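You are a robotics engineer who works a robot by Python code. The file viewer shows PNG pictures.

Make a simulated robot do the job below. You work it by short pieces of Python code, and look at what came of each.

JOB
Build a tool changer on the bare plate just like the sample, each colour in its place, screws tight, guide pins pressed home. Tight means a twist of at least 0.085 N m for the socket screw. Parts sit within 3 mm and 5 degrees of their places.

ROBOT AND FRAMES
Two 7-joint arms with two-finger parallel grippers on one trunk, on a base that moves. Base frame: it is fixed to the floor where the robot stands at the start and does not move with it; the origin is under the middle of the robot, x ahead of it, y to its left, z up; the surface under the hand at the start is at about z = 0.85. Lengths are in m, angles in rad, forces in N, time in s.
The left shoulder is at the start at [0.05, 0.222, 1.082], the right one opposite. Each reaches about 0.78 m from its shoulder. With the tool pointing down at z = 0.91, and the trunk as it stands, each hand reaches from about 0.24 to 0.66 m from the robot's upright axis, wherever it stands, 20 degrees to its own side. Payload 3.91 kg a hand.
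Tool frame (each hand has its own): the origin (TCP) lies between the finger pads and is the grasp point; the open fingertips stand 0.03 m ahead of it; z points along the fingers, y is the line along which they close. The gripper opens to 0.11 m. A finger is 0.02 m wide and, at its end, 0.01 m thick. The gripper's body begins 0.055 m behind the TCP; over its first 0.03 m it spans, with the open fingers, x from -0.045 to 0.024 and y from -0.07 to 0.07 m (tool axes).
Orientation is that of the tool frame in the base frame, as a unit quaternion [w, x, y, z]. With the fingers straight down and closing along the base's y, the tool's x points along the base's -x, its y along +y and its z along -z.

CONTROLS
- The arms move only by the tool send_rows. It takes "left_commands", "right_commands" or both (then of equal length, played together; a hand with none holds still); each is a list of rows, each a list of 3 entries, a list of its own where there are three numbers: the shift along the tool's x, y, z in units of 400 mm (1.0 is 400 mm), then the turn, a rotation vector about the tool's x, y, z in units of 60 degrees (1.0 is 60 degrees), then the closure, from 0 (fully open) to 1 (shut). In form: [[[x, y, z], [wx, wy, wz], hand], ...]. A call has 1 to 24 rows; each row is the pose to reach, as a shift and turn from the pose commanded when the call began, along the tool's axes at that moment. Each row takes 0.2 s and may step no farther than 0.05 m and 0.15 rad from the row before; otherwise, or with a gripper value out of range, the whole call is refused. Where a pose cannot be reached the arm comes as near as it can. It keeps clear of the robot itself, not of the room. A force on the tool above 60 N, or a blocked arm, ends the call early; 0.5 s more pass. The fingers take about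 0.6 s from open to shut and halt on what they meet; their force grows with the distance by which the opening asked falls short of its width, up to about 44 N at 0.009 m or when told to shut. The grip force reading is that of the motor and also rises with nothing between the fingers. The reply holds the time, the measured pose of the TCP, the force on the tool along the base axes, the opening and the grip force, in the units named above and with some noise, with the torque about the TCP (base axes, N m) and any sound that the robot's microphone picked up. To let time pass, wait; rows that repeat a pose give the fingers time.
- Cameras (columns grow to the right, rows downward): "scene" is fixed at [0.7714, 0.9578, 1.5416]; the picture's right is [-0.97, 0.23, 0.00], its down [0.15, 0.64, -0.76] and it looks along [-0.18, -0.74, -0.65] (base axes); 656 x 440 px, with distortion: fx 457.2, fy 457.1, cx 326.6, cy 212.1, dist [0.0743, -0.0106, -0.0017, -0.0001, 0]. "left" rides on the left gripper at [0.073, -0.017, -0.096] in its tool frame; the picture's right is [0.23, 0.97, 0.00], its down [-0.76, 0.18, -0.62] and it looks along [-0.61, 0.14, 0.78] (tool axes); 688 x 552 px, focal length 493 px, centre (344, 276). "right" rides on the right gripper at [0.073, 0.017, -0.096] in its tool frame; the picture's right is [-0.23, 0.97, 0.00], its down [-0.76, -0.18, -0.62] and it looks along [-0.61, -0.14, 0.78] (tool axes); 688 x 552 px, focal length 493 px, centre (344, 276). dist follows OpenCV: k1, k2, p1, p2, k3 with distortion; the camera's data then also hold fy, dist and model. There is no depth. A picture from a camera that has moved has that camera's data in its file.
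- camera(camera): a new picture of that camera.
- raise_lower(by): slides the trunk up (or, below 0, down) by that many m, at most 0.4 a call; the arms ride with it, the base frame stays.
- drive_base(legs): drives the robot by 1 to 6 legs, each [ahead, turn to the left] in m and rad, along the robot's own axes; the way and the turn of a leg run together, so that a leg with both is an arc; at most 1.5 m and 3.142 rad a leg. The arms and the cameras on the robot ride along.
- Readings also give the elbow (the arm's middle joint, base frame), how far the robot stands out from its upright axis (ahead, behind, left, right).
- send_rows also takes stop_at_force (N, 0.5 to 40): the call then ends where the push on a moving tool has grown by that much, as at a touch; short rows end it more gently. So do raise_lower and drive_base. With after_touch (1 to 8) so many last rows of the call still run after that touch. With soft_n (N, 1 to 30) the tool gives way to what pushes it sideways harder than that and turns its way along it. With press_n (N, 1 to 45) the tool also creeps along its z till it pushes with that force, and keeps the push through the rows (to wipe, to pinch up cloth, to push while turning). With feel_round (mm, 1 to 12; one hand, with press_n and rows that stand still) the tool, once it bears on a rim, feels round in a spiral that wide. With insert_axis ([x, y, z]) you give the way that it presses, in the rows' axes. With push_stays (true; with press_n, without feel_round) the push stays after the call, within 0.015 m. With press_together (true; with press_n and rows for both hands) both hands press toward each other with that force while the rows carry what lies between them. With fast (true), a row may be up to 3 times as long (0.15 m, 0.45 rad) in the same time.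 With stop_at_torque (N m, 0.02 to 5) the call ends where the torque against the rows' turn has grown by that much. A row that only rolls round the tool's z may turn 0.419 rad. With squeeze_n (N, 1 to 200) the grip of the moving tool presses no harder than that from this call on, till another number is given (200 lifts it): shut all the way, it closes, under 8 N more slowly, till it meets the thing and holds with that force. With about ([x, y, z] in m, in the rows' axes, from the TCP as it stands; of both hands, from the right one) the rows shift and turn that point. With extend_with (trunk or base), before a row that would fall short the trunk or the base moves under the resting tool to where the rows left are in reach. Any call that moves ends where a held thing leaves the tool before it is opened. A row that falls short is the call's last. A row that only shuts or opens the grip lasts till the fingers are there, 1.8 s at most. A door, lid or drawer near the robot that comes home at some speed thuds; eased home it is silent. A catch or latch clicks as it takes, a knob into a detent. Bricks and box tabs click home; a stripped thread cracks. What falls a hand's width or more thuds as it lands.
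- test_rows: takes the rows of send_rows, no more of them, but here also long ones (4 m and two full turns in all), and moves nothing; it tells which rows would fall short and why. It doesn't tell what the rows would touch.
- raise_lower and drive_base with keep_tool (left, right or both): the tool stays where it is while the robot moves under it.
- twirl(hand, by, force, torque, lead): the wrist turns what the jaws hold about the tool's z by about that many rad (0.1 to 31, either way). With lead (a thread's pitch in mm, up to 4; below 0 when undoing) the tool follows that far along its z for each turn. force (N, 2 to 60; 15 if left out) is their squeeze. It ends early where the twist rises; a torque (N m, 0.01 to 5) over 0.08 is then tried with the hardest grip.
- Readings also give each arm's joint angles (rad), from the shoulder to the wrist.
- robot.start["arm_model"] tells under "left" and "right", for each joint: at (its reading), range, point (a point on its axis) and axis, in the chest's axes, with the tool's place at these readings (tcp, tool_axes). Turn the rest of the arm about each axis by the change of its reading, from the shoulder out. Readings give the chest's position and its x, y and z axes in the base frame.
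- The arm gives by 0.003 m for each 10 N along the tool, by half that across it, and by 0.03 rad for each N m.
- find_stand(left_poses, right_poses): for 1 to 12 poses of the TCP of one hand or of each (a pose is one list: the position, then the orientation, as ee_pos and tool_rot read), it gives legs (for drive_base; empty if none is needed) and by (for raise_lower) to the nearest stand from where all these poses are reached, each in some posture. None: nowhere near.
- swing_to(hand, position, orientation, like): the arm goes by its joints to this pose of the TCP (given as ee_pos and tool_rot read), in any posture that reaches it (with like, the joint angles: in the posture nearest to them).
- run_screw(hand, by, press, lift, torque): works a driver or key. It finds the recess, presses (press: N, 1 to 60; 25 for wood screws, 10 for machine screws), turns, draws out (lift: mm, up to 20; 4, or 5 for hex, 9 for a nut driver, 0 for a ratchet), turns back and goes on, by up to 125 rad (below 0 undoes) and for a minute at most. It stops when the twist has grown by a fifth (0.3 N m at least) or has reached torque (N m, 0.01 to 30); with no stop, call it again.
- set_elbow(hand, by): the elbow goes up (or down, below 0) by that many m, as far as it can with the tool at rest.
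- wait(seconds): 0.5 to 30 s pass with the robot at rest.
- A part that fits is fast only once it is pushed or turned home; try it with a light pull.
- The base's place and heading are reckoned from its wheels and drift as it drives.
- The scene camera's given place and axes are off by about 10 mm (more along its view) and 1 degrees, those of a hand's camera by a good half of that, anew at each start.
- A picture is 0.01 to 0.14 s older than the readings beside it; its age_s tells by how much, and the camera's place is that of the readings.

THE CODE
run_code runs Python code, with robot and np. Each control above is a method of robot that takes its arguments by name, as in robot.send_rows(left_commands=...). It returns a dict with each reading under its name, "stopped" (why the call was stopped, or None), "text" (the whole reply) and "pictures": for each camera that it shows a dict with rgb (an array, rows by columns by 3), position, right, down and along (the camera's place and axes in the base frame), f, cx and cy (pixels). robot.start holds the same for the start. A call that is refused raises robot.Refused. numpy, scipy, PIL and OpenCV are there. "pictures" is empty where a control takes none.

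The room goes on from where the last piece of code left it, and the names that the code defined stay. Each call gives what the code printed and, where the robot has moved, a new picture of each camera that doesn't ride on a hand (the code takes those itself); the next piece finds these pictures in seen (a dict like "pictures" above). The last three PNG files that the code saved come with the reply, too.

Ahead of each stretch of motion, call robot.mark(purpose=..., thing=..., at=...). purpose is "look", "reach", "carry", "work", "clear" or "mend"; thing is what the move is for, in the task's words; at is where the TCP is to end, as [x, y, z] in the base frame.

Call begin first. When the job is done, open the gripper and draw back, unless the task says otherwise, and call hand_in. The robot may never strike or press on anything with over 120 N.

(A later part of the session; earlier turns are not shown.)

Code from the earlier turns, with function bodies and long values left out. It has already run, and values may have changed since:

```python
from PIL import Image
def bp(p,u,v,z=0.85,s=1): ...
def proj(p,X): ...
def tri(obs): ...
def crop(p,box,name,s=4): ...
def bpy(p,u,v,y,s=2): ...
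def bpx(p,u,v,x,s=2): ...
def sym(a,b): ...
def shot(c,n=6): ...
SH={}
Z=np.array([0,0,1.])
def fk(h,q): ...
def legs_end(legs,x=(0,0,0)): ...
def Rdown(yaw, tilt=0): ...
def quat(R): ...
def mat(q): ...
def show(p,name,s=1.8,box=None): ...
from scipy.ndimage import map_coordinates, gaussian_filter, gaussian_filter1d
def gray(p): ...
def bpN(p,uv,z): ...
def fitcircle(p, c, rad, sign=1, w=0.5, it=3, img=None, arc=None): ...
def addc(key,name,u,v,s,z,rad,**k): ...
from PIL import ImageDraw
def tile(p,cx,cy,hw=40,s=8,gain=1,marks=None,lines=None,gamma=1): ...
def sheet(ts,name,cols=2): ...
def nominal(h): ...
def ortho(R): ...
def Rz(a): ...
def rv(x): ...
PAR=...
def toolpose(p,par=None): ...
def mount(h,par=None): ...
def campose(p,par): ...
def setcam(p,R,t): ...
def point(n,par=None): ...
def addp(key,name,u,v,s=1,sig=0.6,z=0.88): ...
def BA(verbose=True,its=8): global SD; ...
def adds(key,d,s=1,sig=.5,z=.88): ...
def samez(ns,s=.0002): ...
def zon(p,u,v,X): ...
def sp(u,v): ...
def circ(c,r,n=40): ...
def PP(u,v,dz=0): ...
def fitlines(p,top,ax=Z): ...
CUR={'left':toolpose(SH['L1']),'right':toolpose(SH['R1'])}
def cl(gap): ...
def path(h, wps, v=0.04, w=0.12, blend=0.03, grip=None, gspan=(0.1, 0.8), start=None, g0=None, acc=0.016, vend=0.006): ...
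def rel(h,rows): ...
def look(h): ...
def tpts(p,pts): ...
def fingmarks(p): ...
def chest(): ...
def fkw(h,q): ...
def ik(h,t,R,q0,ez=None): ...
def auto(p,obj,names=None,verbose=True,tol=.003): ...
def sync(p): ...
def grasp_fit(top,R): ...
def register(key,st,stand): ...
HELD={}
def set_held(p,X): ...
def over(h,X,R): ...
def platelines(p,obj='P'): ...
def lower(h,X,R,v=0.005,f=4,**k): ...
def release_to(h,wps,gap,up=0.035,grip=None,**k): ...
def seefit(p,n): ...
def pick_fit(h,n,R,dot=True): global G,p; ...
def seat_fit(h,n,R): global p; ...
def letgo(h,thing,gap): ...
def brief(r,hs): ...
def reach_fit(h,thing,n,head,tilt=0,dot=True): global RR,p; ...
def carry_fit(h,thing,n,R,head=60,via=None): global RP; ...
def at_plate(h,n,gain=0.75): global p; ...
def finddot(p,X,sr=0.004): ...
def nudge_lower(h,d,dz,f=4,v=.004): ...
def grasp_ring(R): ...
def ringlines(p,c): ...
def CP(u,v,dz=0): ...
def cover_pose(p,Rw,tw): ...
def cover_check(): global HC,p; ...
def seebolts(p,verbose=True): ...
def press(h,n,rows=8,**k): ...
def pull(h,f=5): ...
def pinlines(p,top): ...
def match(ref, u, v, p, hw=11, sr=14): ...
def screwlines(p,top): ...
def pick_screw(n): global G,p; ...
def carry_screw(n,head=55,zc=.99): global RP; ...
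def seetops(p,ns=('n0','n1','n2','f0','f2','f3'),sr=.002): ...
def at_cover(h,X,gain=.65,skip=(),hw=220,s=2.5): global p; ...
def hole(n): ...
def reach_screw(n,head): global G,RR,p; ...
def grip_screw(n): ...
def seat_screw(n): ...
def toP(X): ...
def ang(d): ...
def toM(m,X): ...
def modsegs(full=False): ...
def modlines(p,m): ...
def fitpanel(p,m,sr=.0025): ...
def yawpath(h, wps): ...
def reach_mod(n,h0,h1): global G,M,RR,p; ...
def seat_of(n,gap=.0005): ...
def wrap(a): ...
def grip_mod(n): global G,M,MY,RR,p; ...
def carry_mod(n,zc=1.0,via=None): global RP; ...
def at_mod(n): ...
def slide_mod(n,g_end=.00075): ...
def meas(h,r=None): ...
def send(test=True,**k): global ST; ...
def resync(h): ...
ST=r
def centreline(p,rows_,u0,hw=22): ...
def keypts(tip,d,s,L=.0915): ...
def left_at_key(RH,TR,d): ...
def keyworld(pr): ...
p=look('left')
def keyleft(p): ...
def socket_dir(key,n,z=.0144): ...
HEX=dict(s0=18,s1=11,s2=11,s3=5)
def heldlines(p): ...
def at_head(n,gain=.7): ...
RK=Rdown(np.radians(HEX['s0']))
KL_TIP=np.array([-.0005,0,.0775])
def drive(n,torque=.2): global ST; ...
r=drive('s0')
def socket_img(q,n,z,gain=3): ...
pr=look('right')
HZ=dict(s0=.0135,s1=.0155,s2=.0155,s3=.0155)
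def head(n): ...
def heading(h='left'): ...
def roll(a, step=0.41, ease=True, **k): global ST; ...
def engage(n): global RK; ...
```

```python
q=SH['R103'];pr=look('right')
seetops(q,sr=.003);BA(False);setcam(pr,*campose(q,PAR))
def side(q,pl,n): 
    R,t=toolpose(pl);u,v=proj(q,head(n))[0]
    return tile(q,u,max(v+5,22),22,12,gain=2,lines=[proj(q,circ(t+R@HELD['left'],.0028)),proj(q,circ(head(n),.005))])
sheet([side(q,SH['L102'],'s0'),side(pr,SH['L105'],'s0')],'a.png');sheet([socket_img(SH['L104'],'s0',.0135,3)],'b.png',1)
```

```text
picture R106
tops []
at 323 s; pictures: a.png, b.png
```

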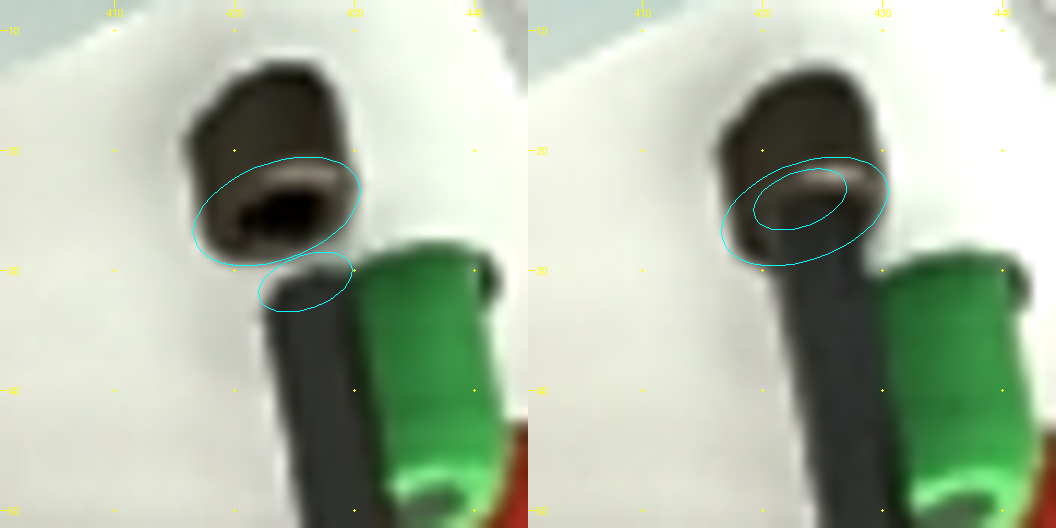

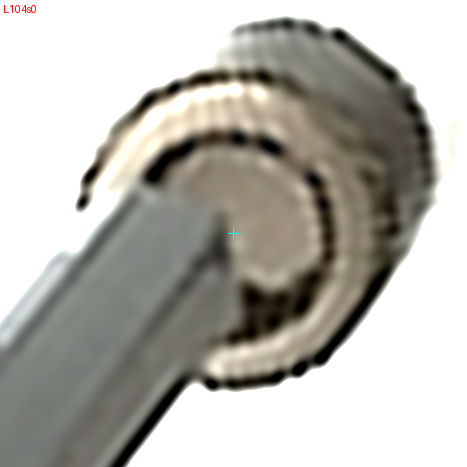

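```python
KL_TIP=np.array([-.0005,0,.0766]);HELD['left']=KL_TIP.copy()
roll(.25,step=.05,press_n=5)
at_head('s0',1)
```

```text
t 324.5 []
  left pos [0.6129, 0.3891, 0.9853] F [0.3, 0.1, 4.3] T [0.04, 0.01, 0.01] gap 0.0045 gf 44.0 q [2.061, 0.319, -1.876, 1.656, -1.115, 1.403, 1.688] elbz 1.2097 chest z 1.0818
rolled 0.245 heading -155.8
picture L107
L107 [('bolt2', -0.6, -0.9)]
tops [('n0', [-0.3, -0.5]), ('n1', [-0.2, -0.5])]
sync [0.6132 0.3905 0.9851] aim was [0.613  0.3899 0.9853] rot diff [-0.0026 -0.0001  0.0006]
offset [ 0.0002  0.0001 -0.0002]
at 325 s; pictures: scene, a.png, b.png
```

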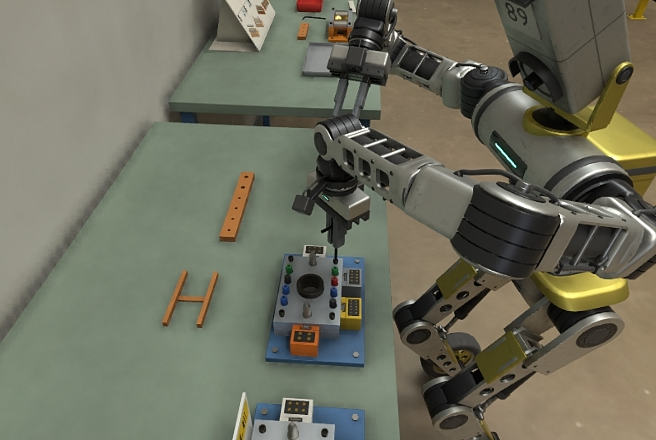

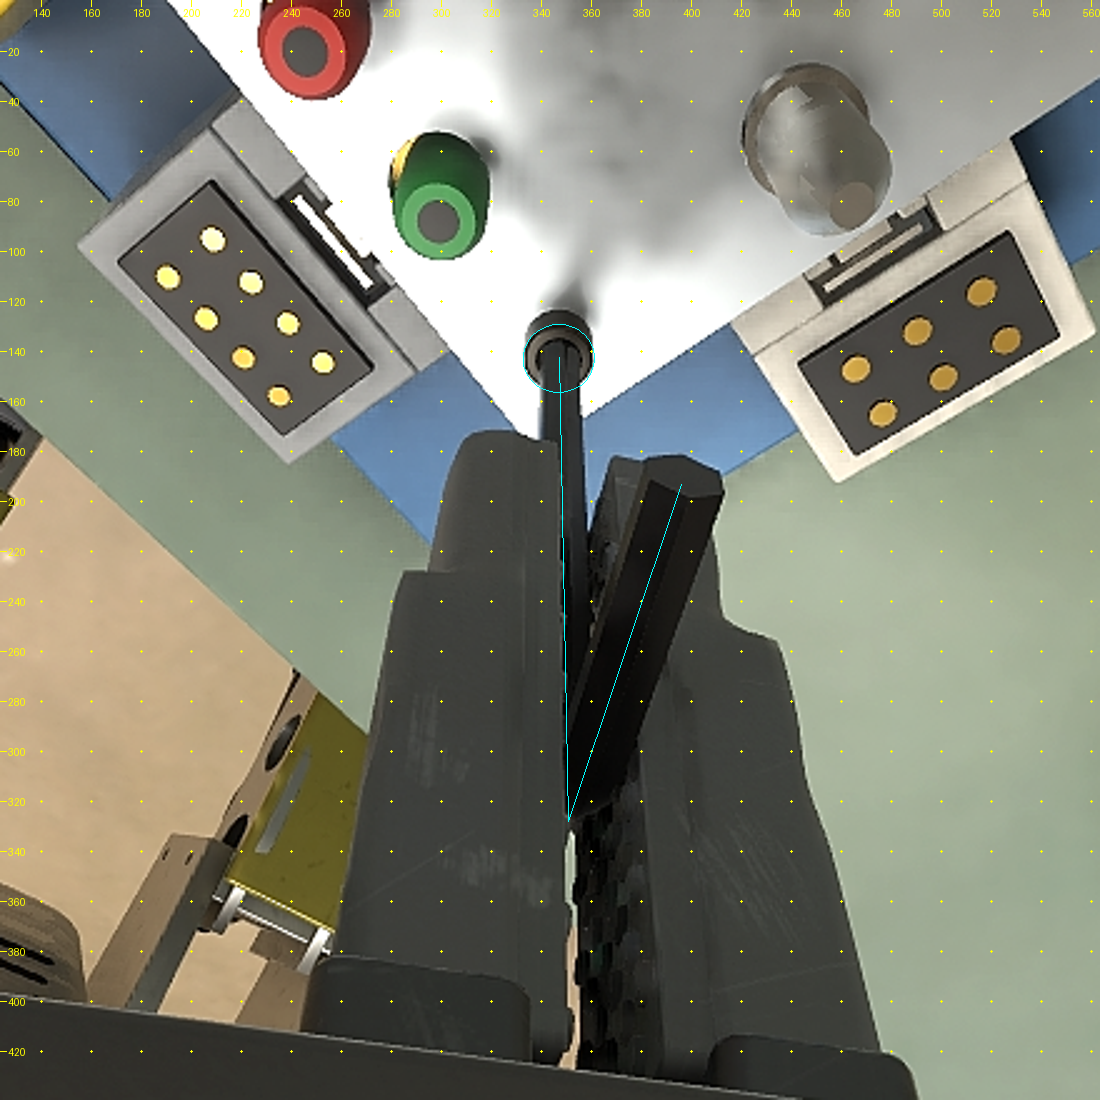

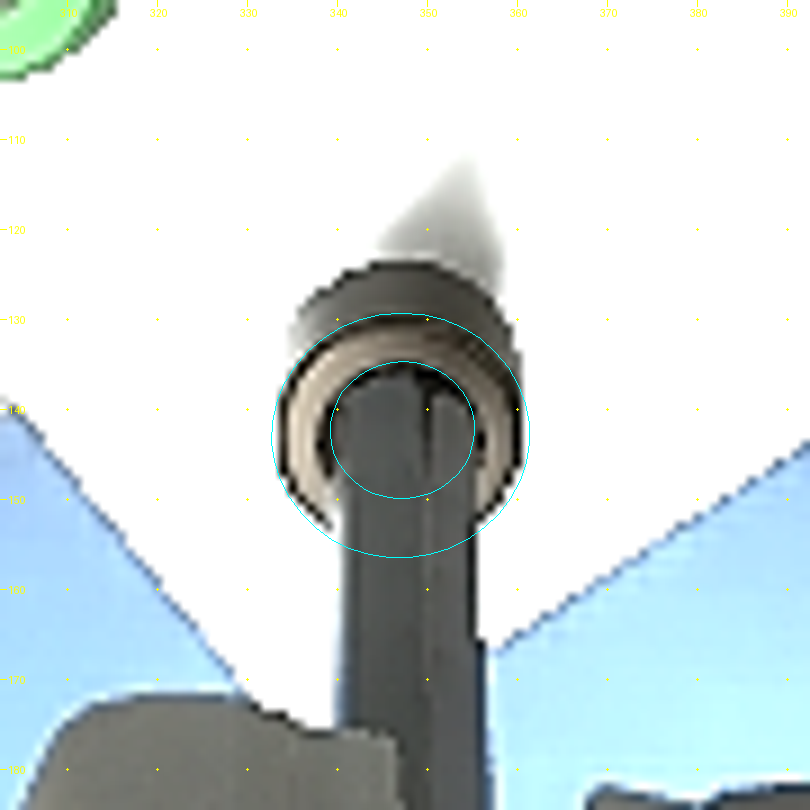

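```python
r,d=roll(4.3,step=.19,press_n=10,stop_at_torque=.15)
at_head('s0',1)
pr=look('right');setcam(pr,*campose(SH['R103'],PAR));sheet([side(pr,p,'s0')],'c.png',1)
```

```text
t 329.6 []
  left pos [0.6116, 0.3898, 0.9838] F [-1.3, 0.8, 10.1] T [0.05, 0.12, -0.02] gap 0.0045 gf 43.6 q [1.73, 0.347, -1.468, 1.649, -1.401, 1.714, -2.517] elbz 1.128 chest z 1.0817
rolled 4.299 heading -42.2
picture L108
tops [('n0', [0.0, 0.1]), ('n1', [0.1, 0.1]), ('n2', [0.1, 0.2]), ('f2', [0.1, 0.0]), ('f3', [0.1, 0.0])]
sync [0.6124 0.3905 0.9844] aim was [0.6118 0.3907 0.9838] rot diff [-0.0014  0.0065  0.003 ]
offset [-0.0003  0.     -0.0009]
picture R109
at 330 s; pictures: scene, a.png, b.png, c.png
```

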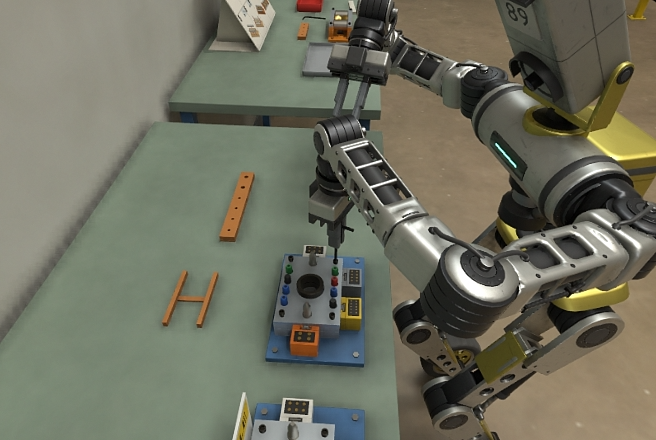

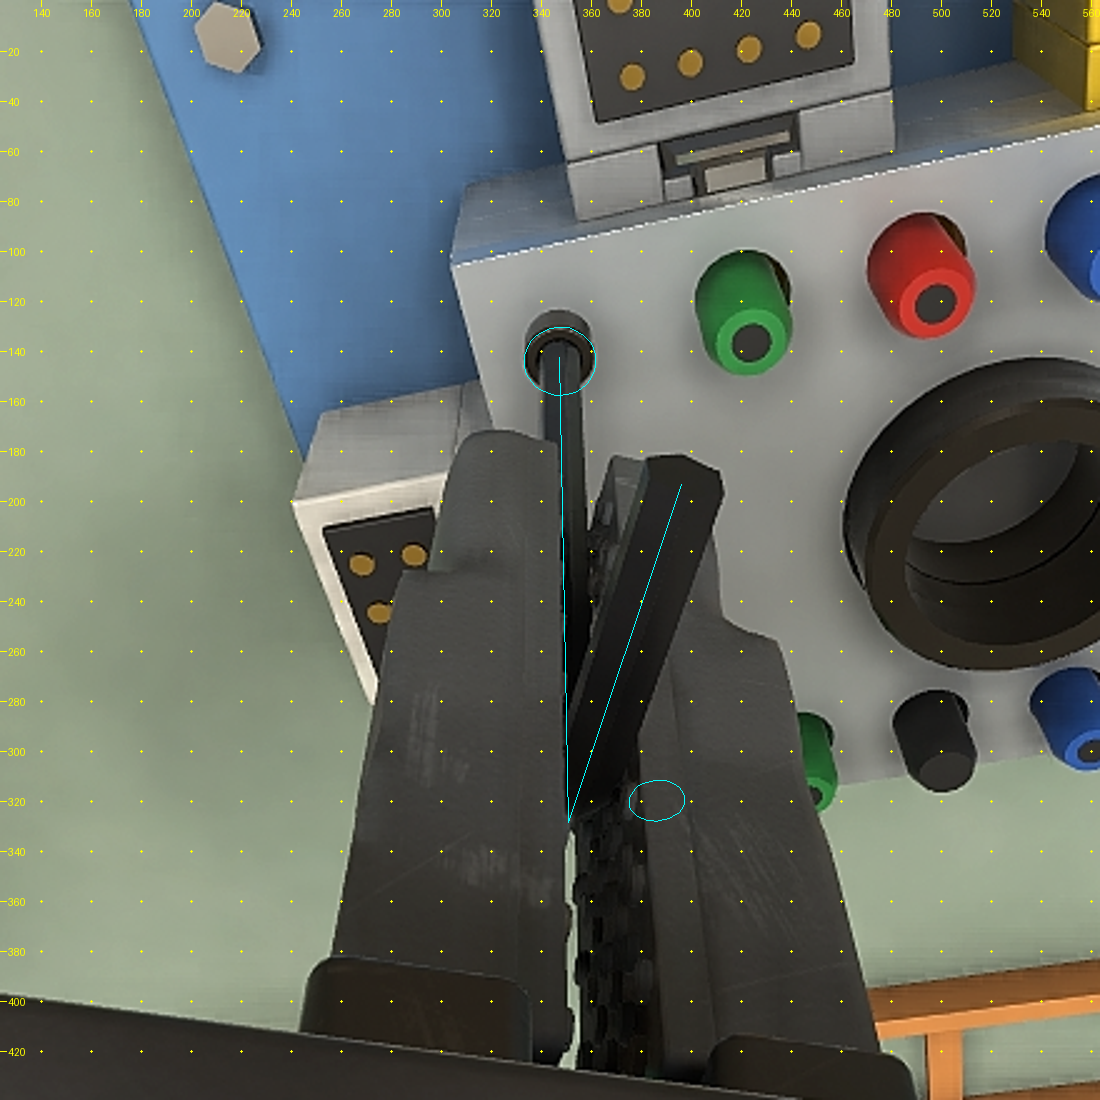

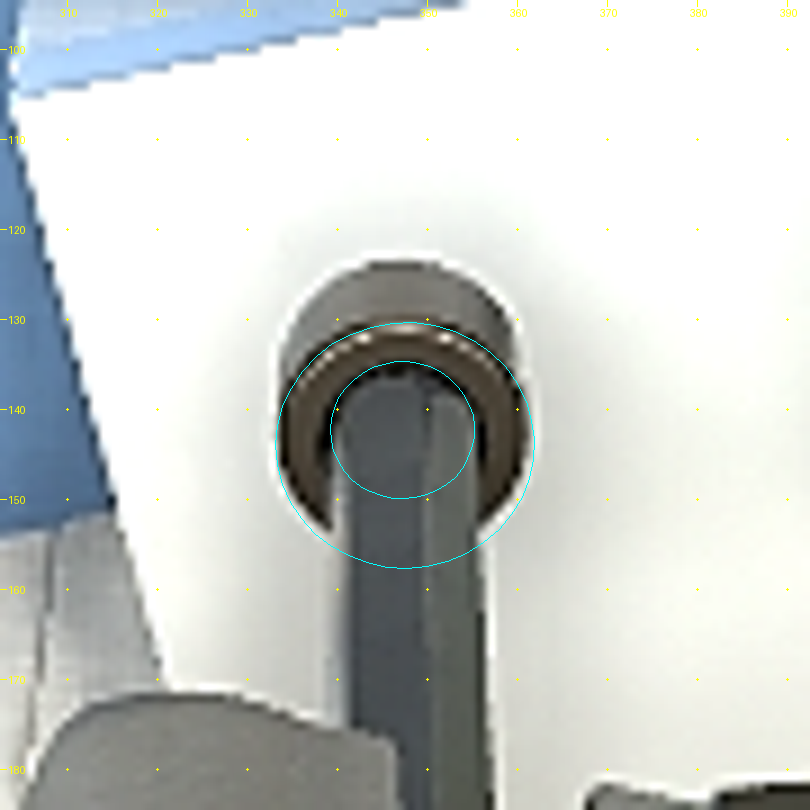

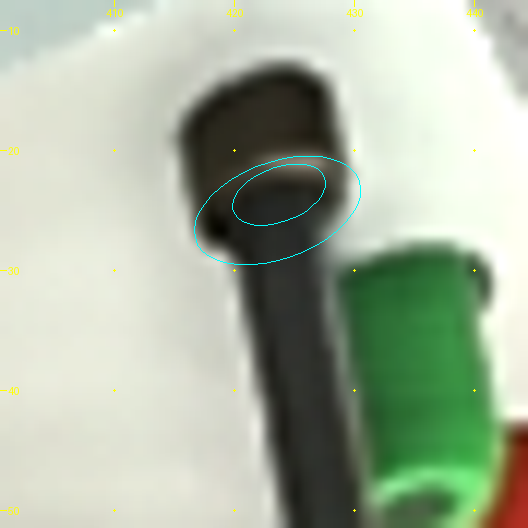

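```python
HZ['s0']=.0127
pl=look('left');BA(False)
R,t=toolpose(pl);print('tip-head',(t+R@HELD['left']-head('s0'))*1000)
sheet([tile(pl,348,140,45,9,lines=[proj(pl,circ(t+R@HELD['left'],.0028)),proj(pl,circ(head('s0'),.005))],gain=2),tile(pl,348,140,45,9,gain=2)],'b.png',2)
Image.fromarray(pl['rgb'].astype(np.uint8)).save('a.png')
```

```text
picture L110
tip-head [-0.3142  0.1295 -0.017 ]
at 330 s; pictures: b.png, a.png
```

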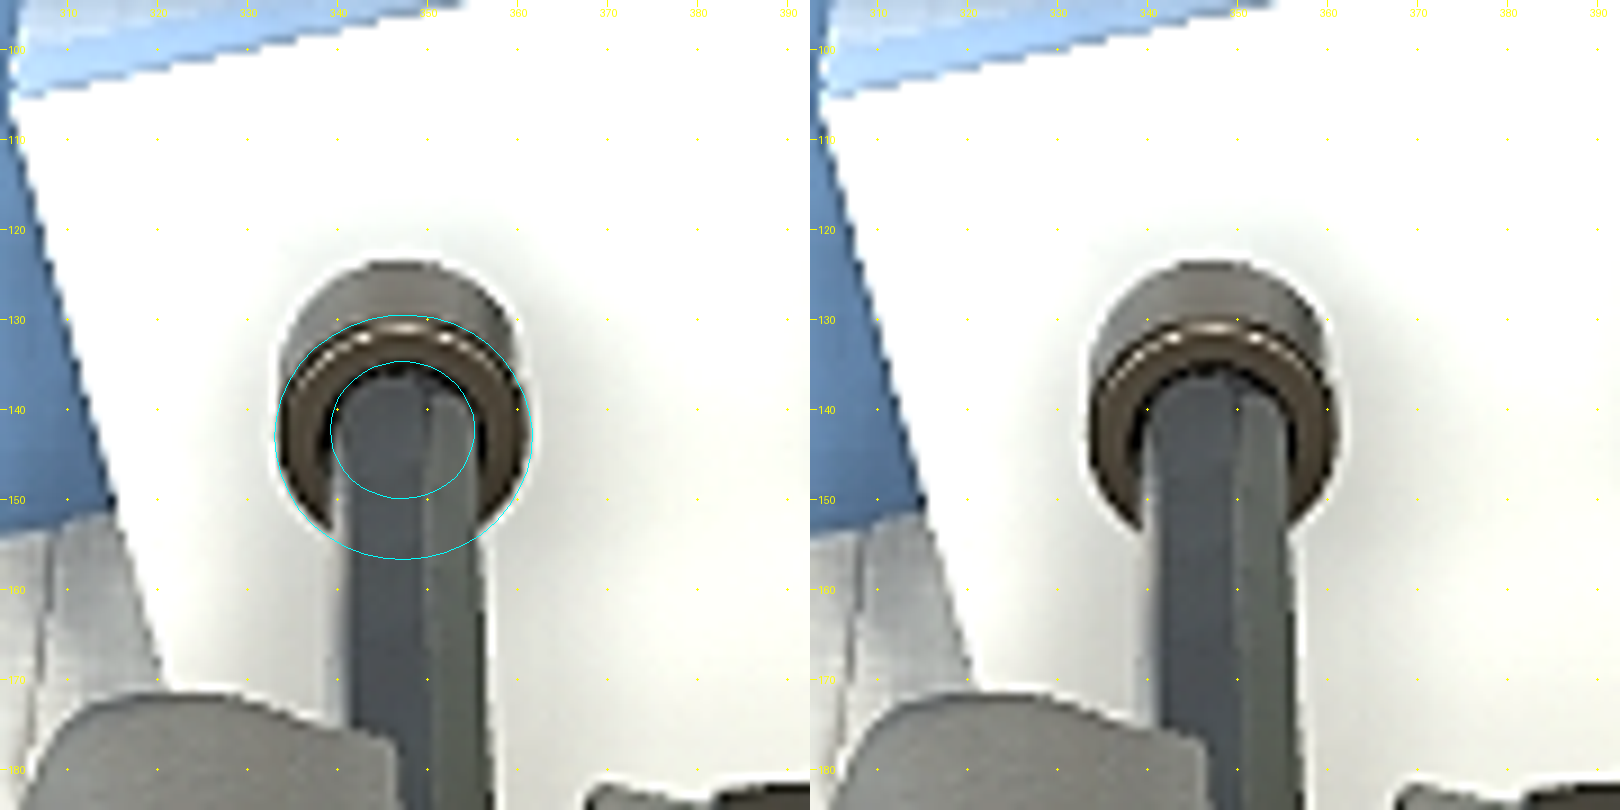

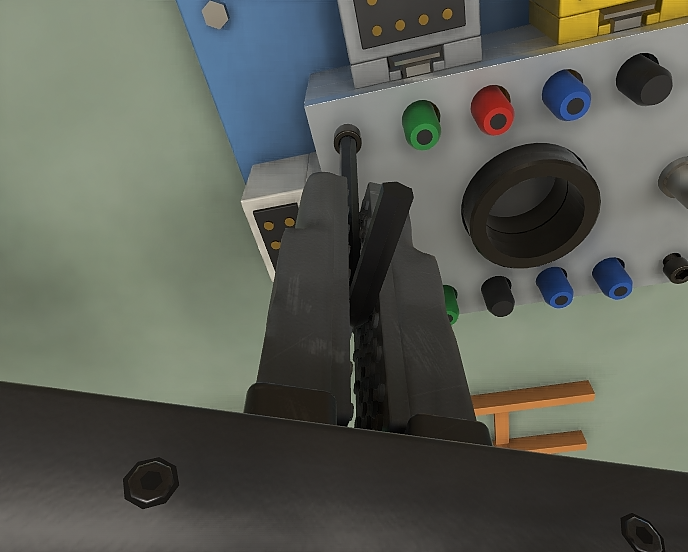

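```python
R0,t0=CUR['left']
robot.mark(purpose="work",thing="socket screw",at=(t0+.004*Z).tolist())
# draw out first (the commanded pose lies ~4 mm deeper), then wind back 180 deg on the way
zs=[.003,.006,.008,.009]+[.009]*7
an=[0,0,0,.05,.3,.7,1.1,1.5,1.9,2.3,2.7,3.0,np.pi]
zs=(zs+[.009]*9)[:len(an)]
rows=[[[0,0,-z/.4],[0,0,-a/(np.pi/3)],1.] for z,a in zip(zs,an)]
print(robot.test_rows(left_commands=rows)['text'][:200])
r=robot.send_rows(left_commands=rows,about=[-.0004,0,.0775]);ST=r;brief(r,['left'])
m=meas('left');CUR['left']=(R0@Rz(-np.pi),m[1])
at_head('s0',.7);print(heading())
```

```text
every row is in reach
t 332.6 []
  left pos [0.6137, 0.3886, 0.9886] F [0.2, 0.3, -1.0] T [-0.01, -0.01, 0.02] gap 0.0045 gf 43.9 q [1.902, 0.346, -1.669, 1.648, -1.258, 1.562, 0.585] elbz 1.1744 chest z 1.0828
picture L111
L111 [('bolt0', 0.5, -0.5), ('bolt1', 0.6, -0.3)]
tops [('n0', [0.6, -0.3]), ('n1', [0.6, -0.3]), ('n2', [0.6, -0.3])]
sync [0.6134 0.3896 0.9884] aim was [0.6139 0.3895 0.9886] rot diff [-0.0036 -0.0003 -0.0018]
offset [ 0.0005 -0.0004  0.004 ]
137.80302597458171
at 333 s; pictures: scene, a.png, b.png
```

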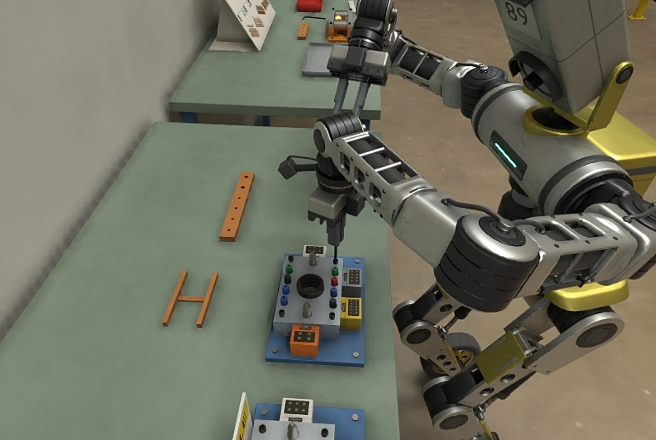

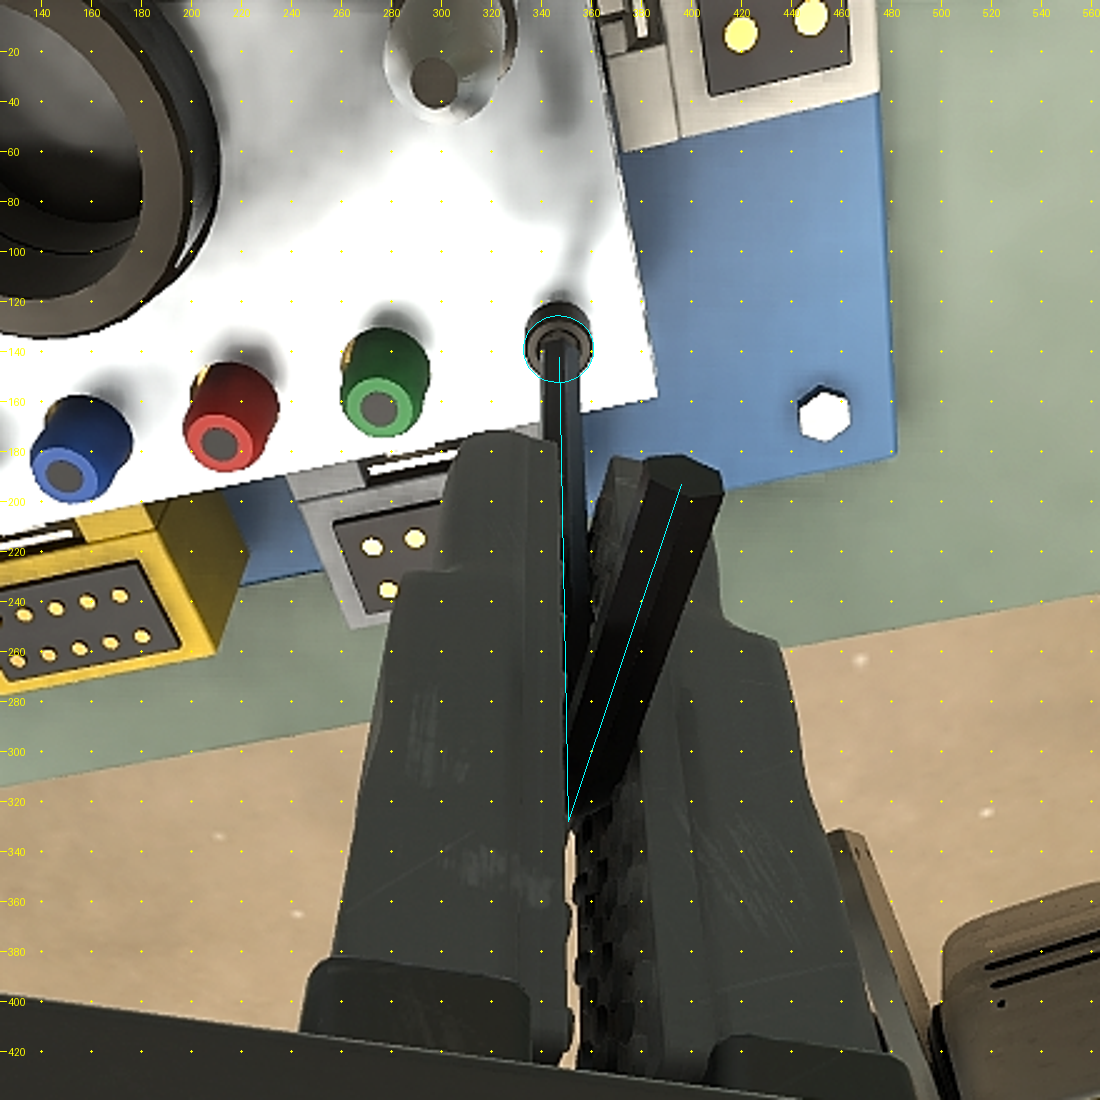

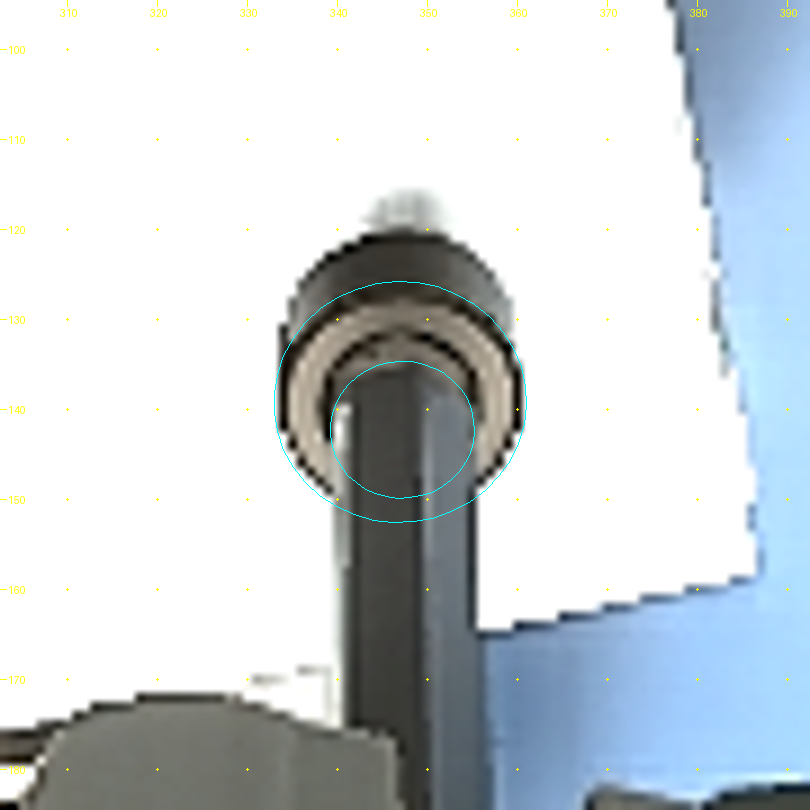

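```python
robot.mark(purpose="work",thing="socket screw",at=(CUR['left'][1]-.006*Z).tolist())
r=robot.run_screw(hand='left',by=20,press=10,lift=5,torque=.2);ST=r;brief(r,['left']);CUR['left']=meas('left')
R=CUR['left'][0];print('heading',np.degrees(ang(-R[:,0])),'lean',R[:,2])
at_head('s0',1)
```

```text
t 377.6 ['turned: 3.595', 'stopped: the twist has grown']
  left pos [0.6123, 0.3891, 0.9806] F [-0.1, -0.5, 0.5] T [0.02, -0.02, -0.01] gap 0.0045 gf 44.0 q [1.684, 0.347, -1.428, 1.663, -1.445, 1.74, -1.962] elbz 1.1191 chest z 1.0838
heading -11.034330863193626 lean [ 0.  0. -1.]
picture L112
L112 [('bolt2', -0.1, 0.0)]
tops [('n0', [0.4, 0.1]), ('n1', [0.4, 0.1]), ('n2', [0.4, 0.1]), ('f3', [0.3, -0.2])]
sync [0.6119 0.3905 0.9806] aim was [0.6124 0.39   0.9806] rot diff [-0.0012  0.0002  0.0004]
offset [-0.0002  0.0003 -0.0039]
at 378 s; pictures: scene, a.png, b.png
```

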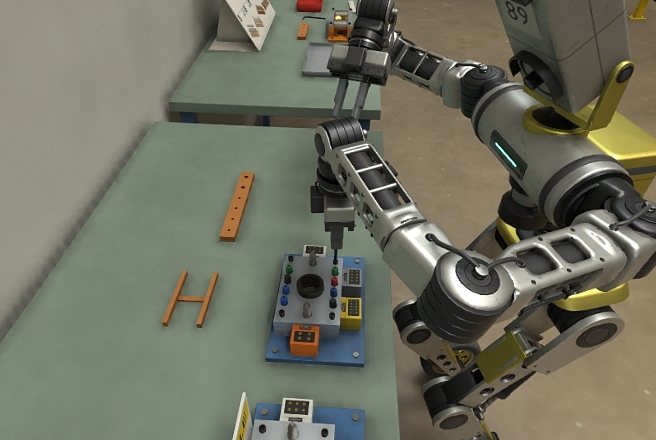

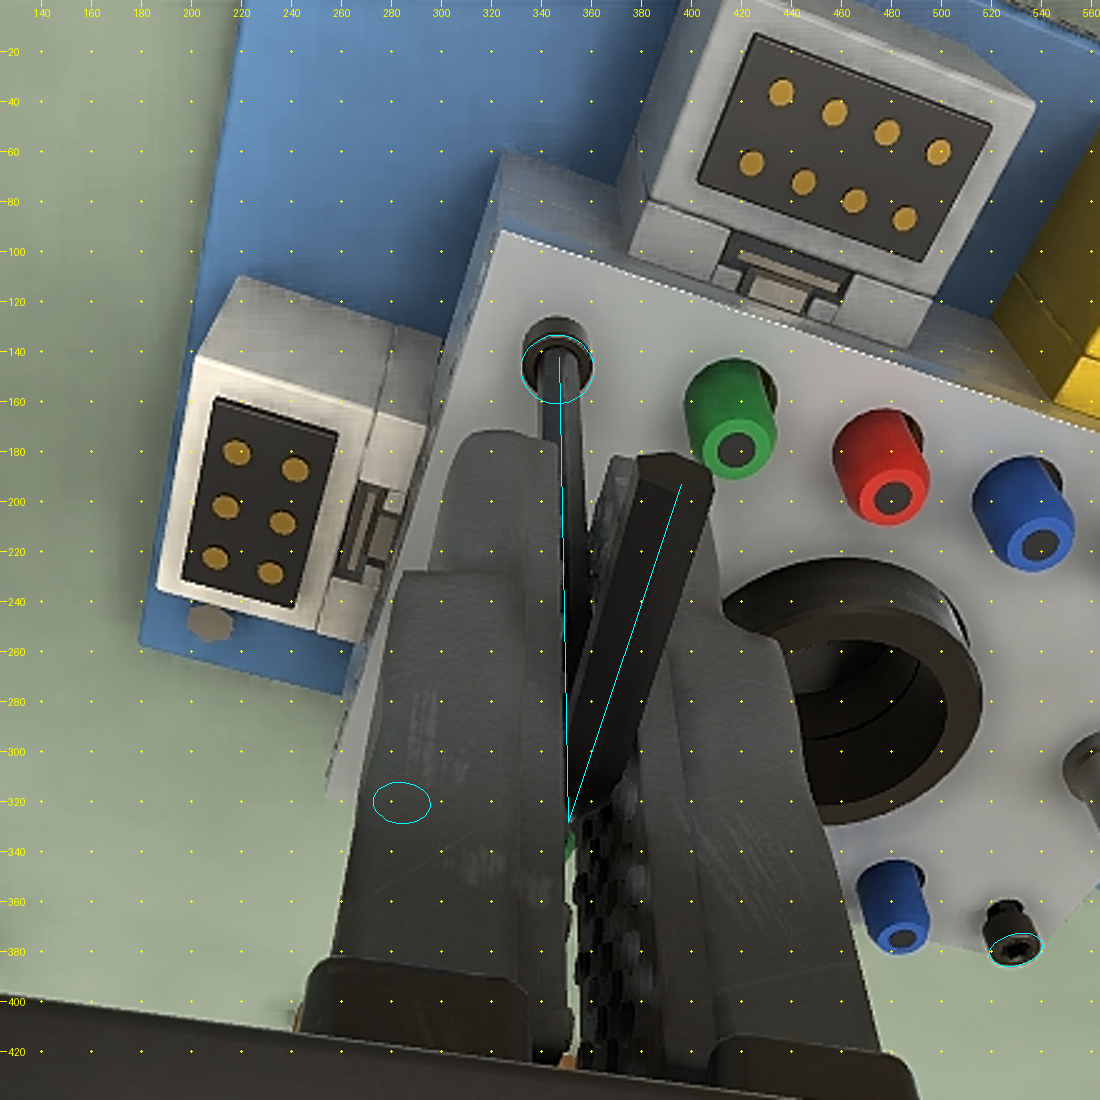

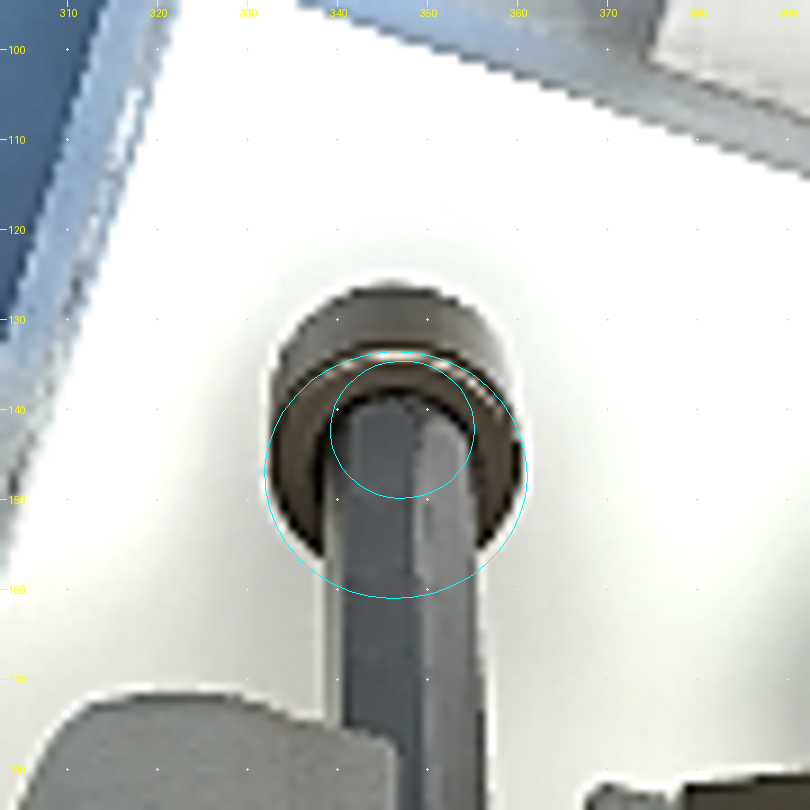

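```python
HZ['s0']=.012
robot.mark(purpose="work",thing="socket screw",at=CUR['left'][1].tolist())
r,done=roll(.24,step=.015,stop_at_torque=.13)
print(r['text'])
```

```text
t 380.2 ['stopped in row 11 (left hand): the torque grew by the amount asked; the commanded pose is now the measured one']
  left pos [0.6124, 0.389, 0.9807] F [0.6, 0.3, -0.8] T [0.01, 0.04, 0.1] gap 0.0044 gf 43.7 q [1.679, 0.346, -1.422, 1.663, -1.449, 1.745, -2.094] elbz 1.1183 chest z 1.084
rolled 0.133 heading -18.7
time: 380.2
left_ee_pos: [0.6124, 0.389, 0.9807]
left_tool_rot: [-0.001, 0.162, 0.987, 0.001]
left_ft_force: [0.6, 0.3, -0.8]
left_wrist_torque: [0.01, 0.04, 0.1]
left_finger_gap: 0.0044
left_gripper_force: 43.7
left_joint angles: [1.679, 0.346, -1.422, 1.663, -1.449, 1.745, -2.094]
left_elbow: [0.536, 0.6652, 1.1183]
right_ee_pos: [0.5394, 0.1809, 1.1108]
right_tool_rot: [0.342, -0.429, 0.817, 0.177]
right_ft_force: [-0.6, 0.7, 0.5]
right_wrist_torque: [-0.02, -0.01, -0.03]
right_finger_gap: 0.0263
right_gripper_force: 0.1
right_joint angles: [1.321, 1.18, -0.595, 2.244, -1.246, 1.415, -3.012]
right_elbow: [0.3481, -0.1257, 1.0686]
left joints allow a turn about the tool's z of: [0.873, -5.585]
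trunk travel left (down, up): [-0.326, 0.157]
robot x, y, heading: [0.1893, 0.3732, -0.038]
stands out: [0.468, 0.293, 0.364, 0.565]
chest position: [0.1909, 0.3707, 1.084]
chest axes: [[0.9993, -0.0373, 0.0], [0.0373, 0.9993, 0.0], [0.0, 0.0, 1.0]]
stopped in row 11 (left hand): the torque grew by the amount asked; the commanded pose is now the measured one
at 380 s; pictures: scene
```

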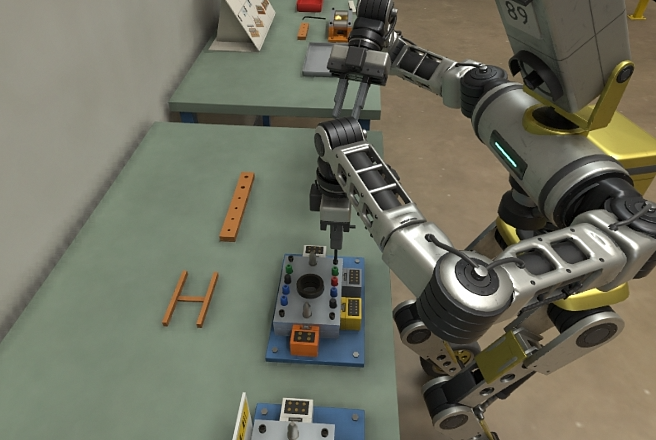

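```python
def twist(n=25):
    T=np.array([robot.camera(camera='left').get('left_wrist_torque',[np.nan]*3) for i in range(n)])
    print('torque mean',T.mean(0),'sd',T.std(0));return T.mean(0)[2]
twist()
at_head('s0',1)
```

```text
torque mean [nan nan nan] sd [nan nan nan]
picture L113
tops [('n0', [0.3, 0.1]), ('n1', [0.2, 0.0]), ('n2', [0.2, 0.0]), ('f2', [0.0, 0.1]), ('f3', [-0.1, 0.0])]
sync [0.612  0.3904 0.9807] aim was [0.6124 0.3899 0.9807] rot diff [-0.0015  0.0024 -0.0001]
offset [-0.0002  0.0002 -0.0031]
at 380 s; pictures: a.png, b.png
```

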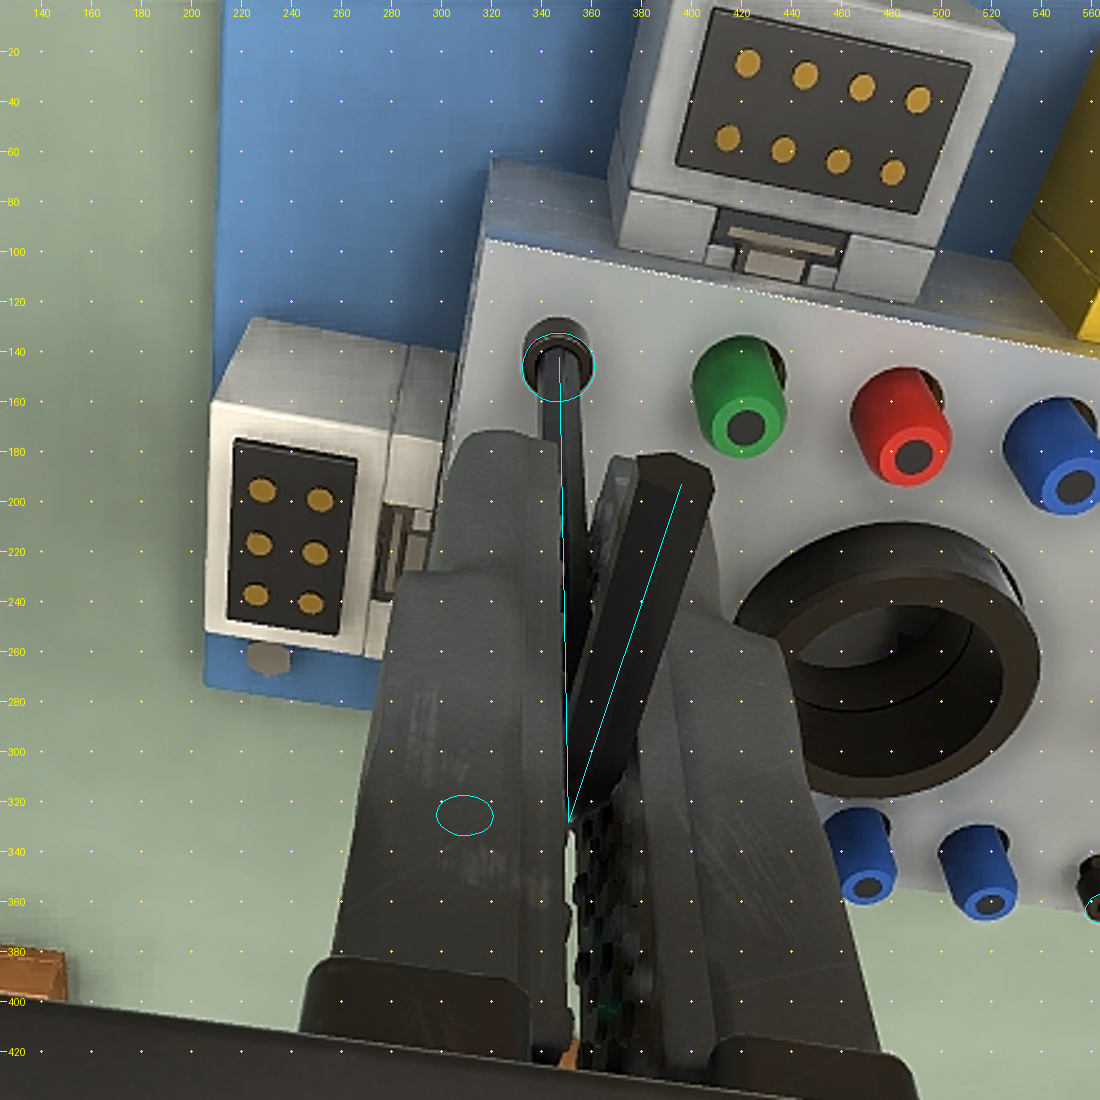

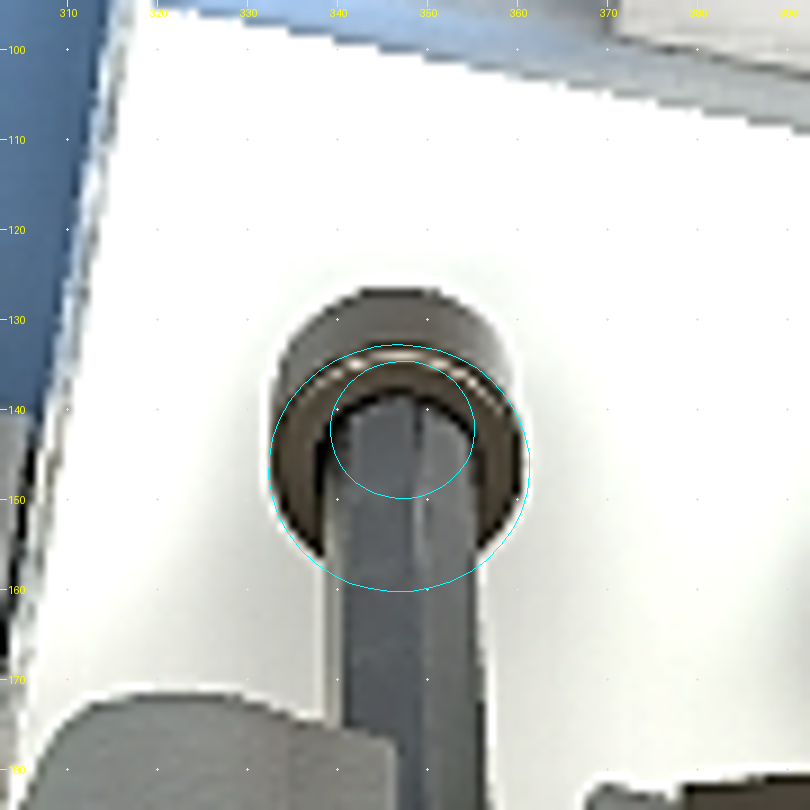

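```python
HD=heading()
def spin_rows(pts,angs):
    # absolute TCP points and rolls (>0 tightens) -> rows in the commanded tool's axes; the tool ends upright
    R0,t0=CUR['left']
    return [[(R0.T@(np.array(t)-t0)/.4).tolist(),[0,0,float(a/(np.pi/3))],1.] for t,a in zip(pts,angs)]
def hop(n,hd,up=.005,ztip=.938):
    global ST,HD,RK
    R0,t0=CUR['left'];RK=Rdown(np.radians(hd));A=over('left',head(n)+up*Z,RK);zt=ztip+HELD['left'][2]
    P=[x[0] for x in path('left',[(np.r_[t0[:2],zt],None),(np.r_[A[:2],zt],None),(A,None)],v=.016,blend=.018,vend=.004)]
    P=[t0]+P;N=len(P);a=np.radians(HD-hd)
    i0=next(i for i,x in enumerate(P) if x[2]>t0[2]+.012)
    s=np.clip((np.arange(N)-i0)/(N-2-i0),0,1);w=np.minimum(1,np.minimum(s[1:]+s[:-1],2-s[1:]-s[:-1])/.3)*(np.diff(s)>0);s=np.r_[0,np.cumsum(w)/w.sum()]
    an=-.06+(a+.06)*s;rows=spin_rows(P,an);print(N,np.round(an,2))
    t=robot.test_rows(left_commands=rows)['text']
    if 'fall short' in t: raise RuntimeError(t)
    robot.mark(purpose="reach",thing="socket screw",at=A.tolist())
    r=robot.send_rows(left_commands=rows);ST=r;brief(r,['left']);assert not r['stopped']
    CUR['left']=(R0@Rz(a),A);HD=hd
    at_head(n,.7)
print(HD,CUR['left'][0][:,2])
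hop('s3',245)
```

```text
-18.654389839453454 [ 0.  0. -1.]
14 [-0.06 -0.06 -0.06 -0.23 -0.76 -1.28 -1.81 -2.33 -2.85 -3.38 -3.9  -4.43
 -4.6  -4.6 ]
Traceback (most recent call last):
  File "code96", line 21, in <module>
    hop('s3',245)
    ~~~^^^^^^^^^^
  File "code96", line 17, in hop
    r=robot.send_rows(left_commands=rows);ST=r;brief(r,['left']);assert not r['stopped']
Refused: row 4 steps farther than a row can; nothing moved
at 380 s; pictures: scene
```

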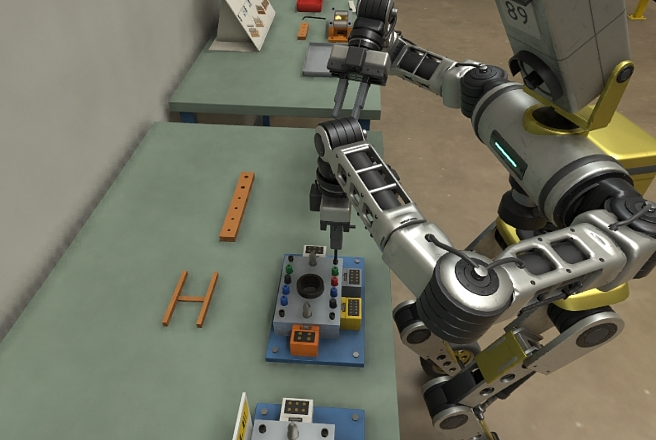

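```python
def hop(n,hd,up=.005,ztip=.938,N=22):
    global ST,HD,RK
    R0,t0=CUR['left'];RK=Rdown(np.radians(hd));A=over('left',head(n)+up*Z,RK);zt=ztip+HELD['left'][2]
    for v in np.arange(.004,.03,.0003):
        P=[x[0] for x in path('left',[(np.r_[t0[:2],zt],None),(np.r_[A[:2],zt],None),(A,None)],v=v,blend=.018,vend=.002,acc=.005)]
        if len(P)<=N: break
    P=[t0]+P;N=len(P);a=np.radians(HD-hd)
    i0=next(i for i,x in enumerate(P) if x[2]>t0[2]+.010)
    s=np.clip((np.arange(N)-i0)/(N-2-i0),0,1);w=np.minimum(1,np.minimum(s[1:]+s[:-1],2-s[1:]-s[:-1])/.22)*(np.diff(s)>0);s=np.r_[0,np.cumsum(w)/w.sum()]
    an=-.06+(a+.06)*s;rows=spin_rows(P,an);print(N,np.round(an,2),np.round([x[2] for x in P],3))
    t=robot.test_rows(left_commands=rows)['text']
    if 'fall short' in t: raise RuntimeError(t)
    robot.mark(purpose="reach",thing="socket screw",at=A.tolist())
    try: r=robot.send_rows(left_commands=rows)
    except robot.Refused as e:
        print(e);r=robot.send_rows(left_commands=rows,fast=True)
    ST=r;brief(r,['left']);assert not r['stopped']
    CUR['left']=(R0@Rz(a),A);HD=hd
    at_head(n,.7)
hop('s3',245)
```

```text
23 [-0.06 -0.06 -0.06 -0.12 -0.32 -0.59 -0.85 -1.12 -1.39 -1.66 -1.93 -2.2
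 -2.47 -2.73 -3.   -3.27 -3.54 -3.81 -4.08 -4.34 -4.54 -4.6  -4.6 ] [0.981 0.985 0.994 1.003 1.011 1.014 1.015 1.015 1.015 1.015 1.015 1.015
 1.015 1.015 1.015 1.015 1.015 1.015 1.015 1.012 1.005 0.997 0.992]
row 5 steps farther than a row can; nothing moved
t 385.2 []
  left pos [0.7293, 0.4832, 0.9908] F [0.5, 0.3, -0.4] T [0.01, 0.01, -0.02] gap 0.0044 gf 43.5 q [1.913, 0.4, -1.826, 1.227, -1.237, 1.578, 1.957] elbz 1.1727 chest z 1.0848
picture L114
tops [('n0', [0.6, 0.6]), ('n1', [0.6, 0.5]), ('n2', [0.5, 0.5])]
sync [0.7293 0.4838 0.9917] aim was [0.7291 0.4848 0.9923] rot diff [0.0037 0.0019 0.0007]
offset [ 0.     -0.0007  0.0044]
at 385 s; pictures: scene, a.png, b.png
```

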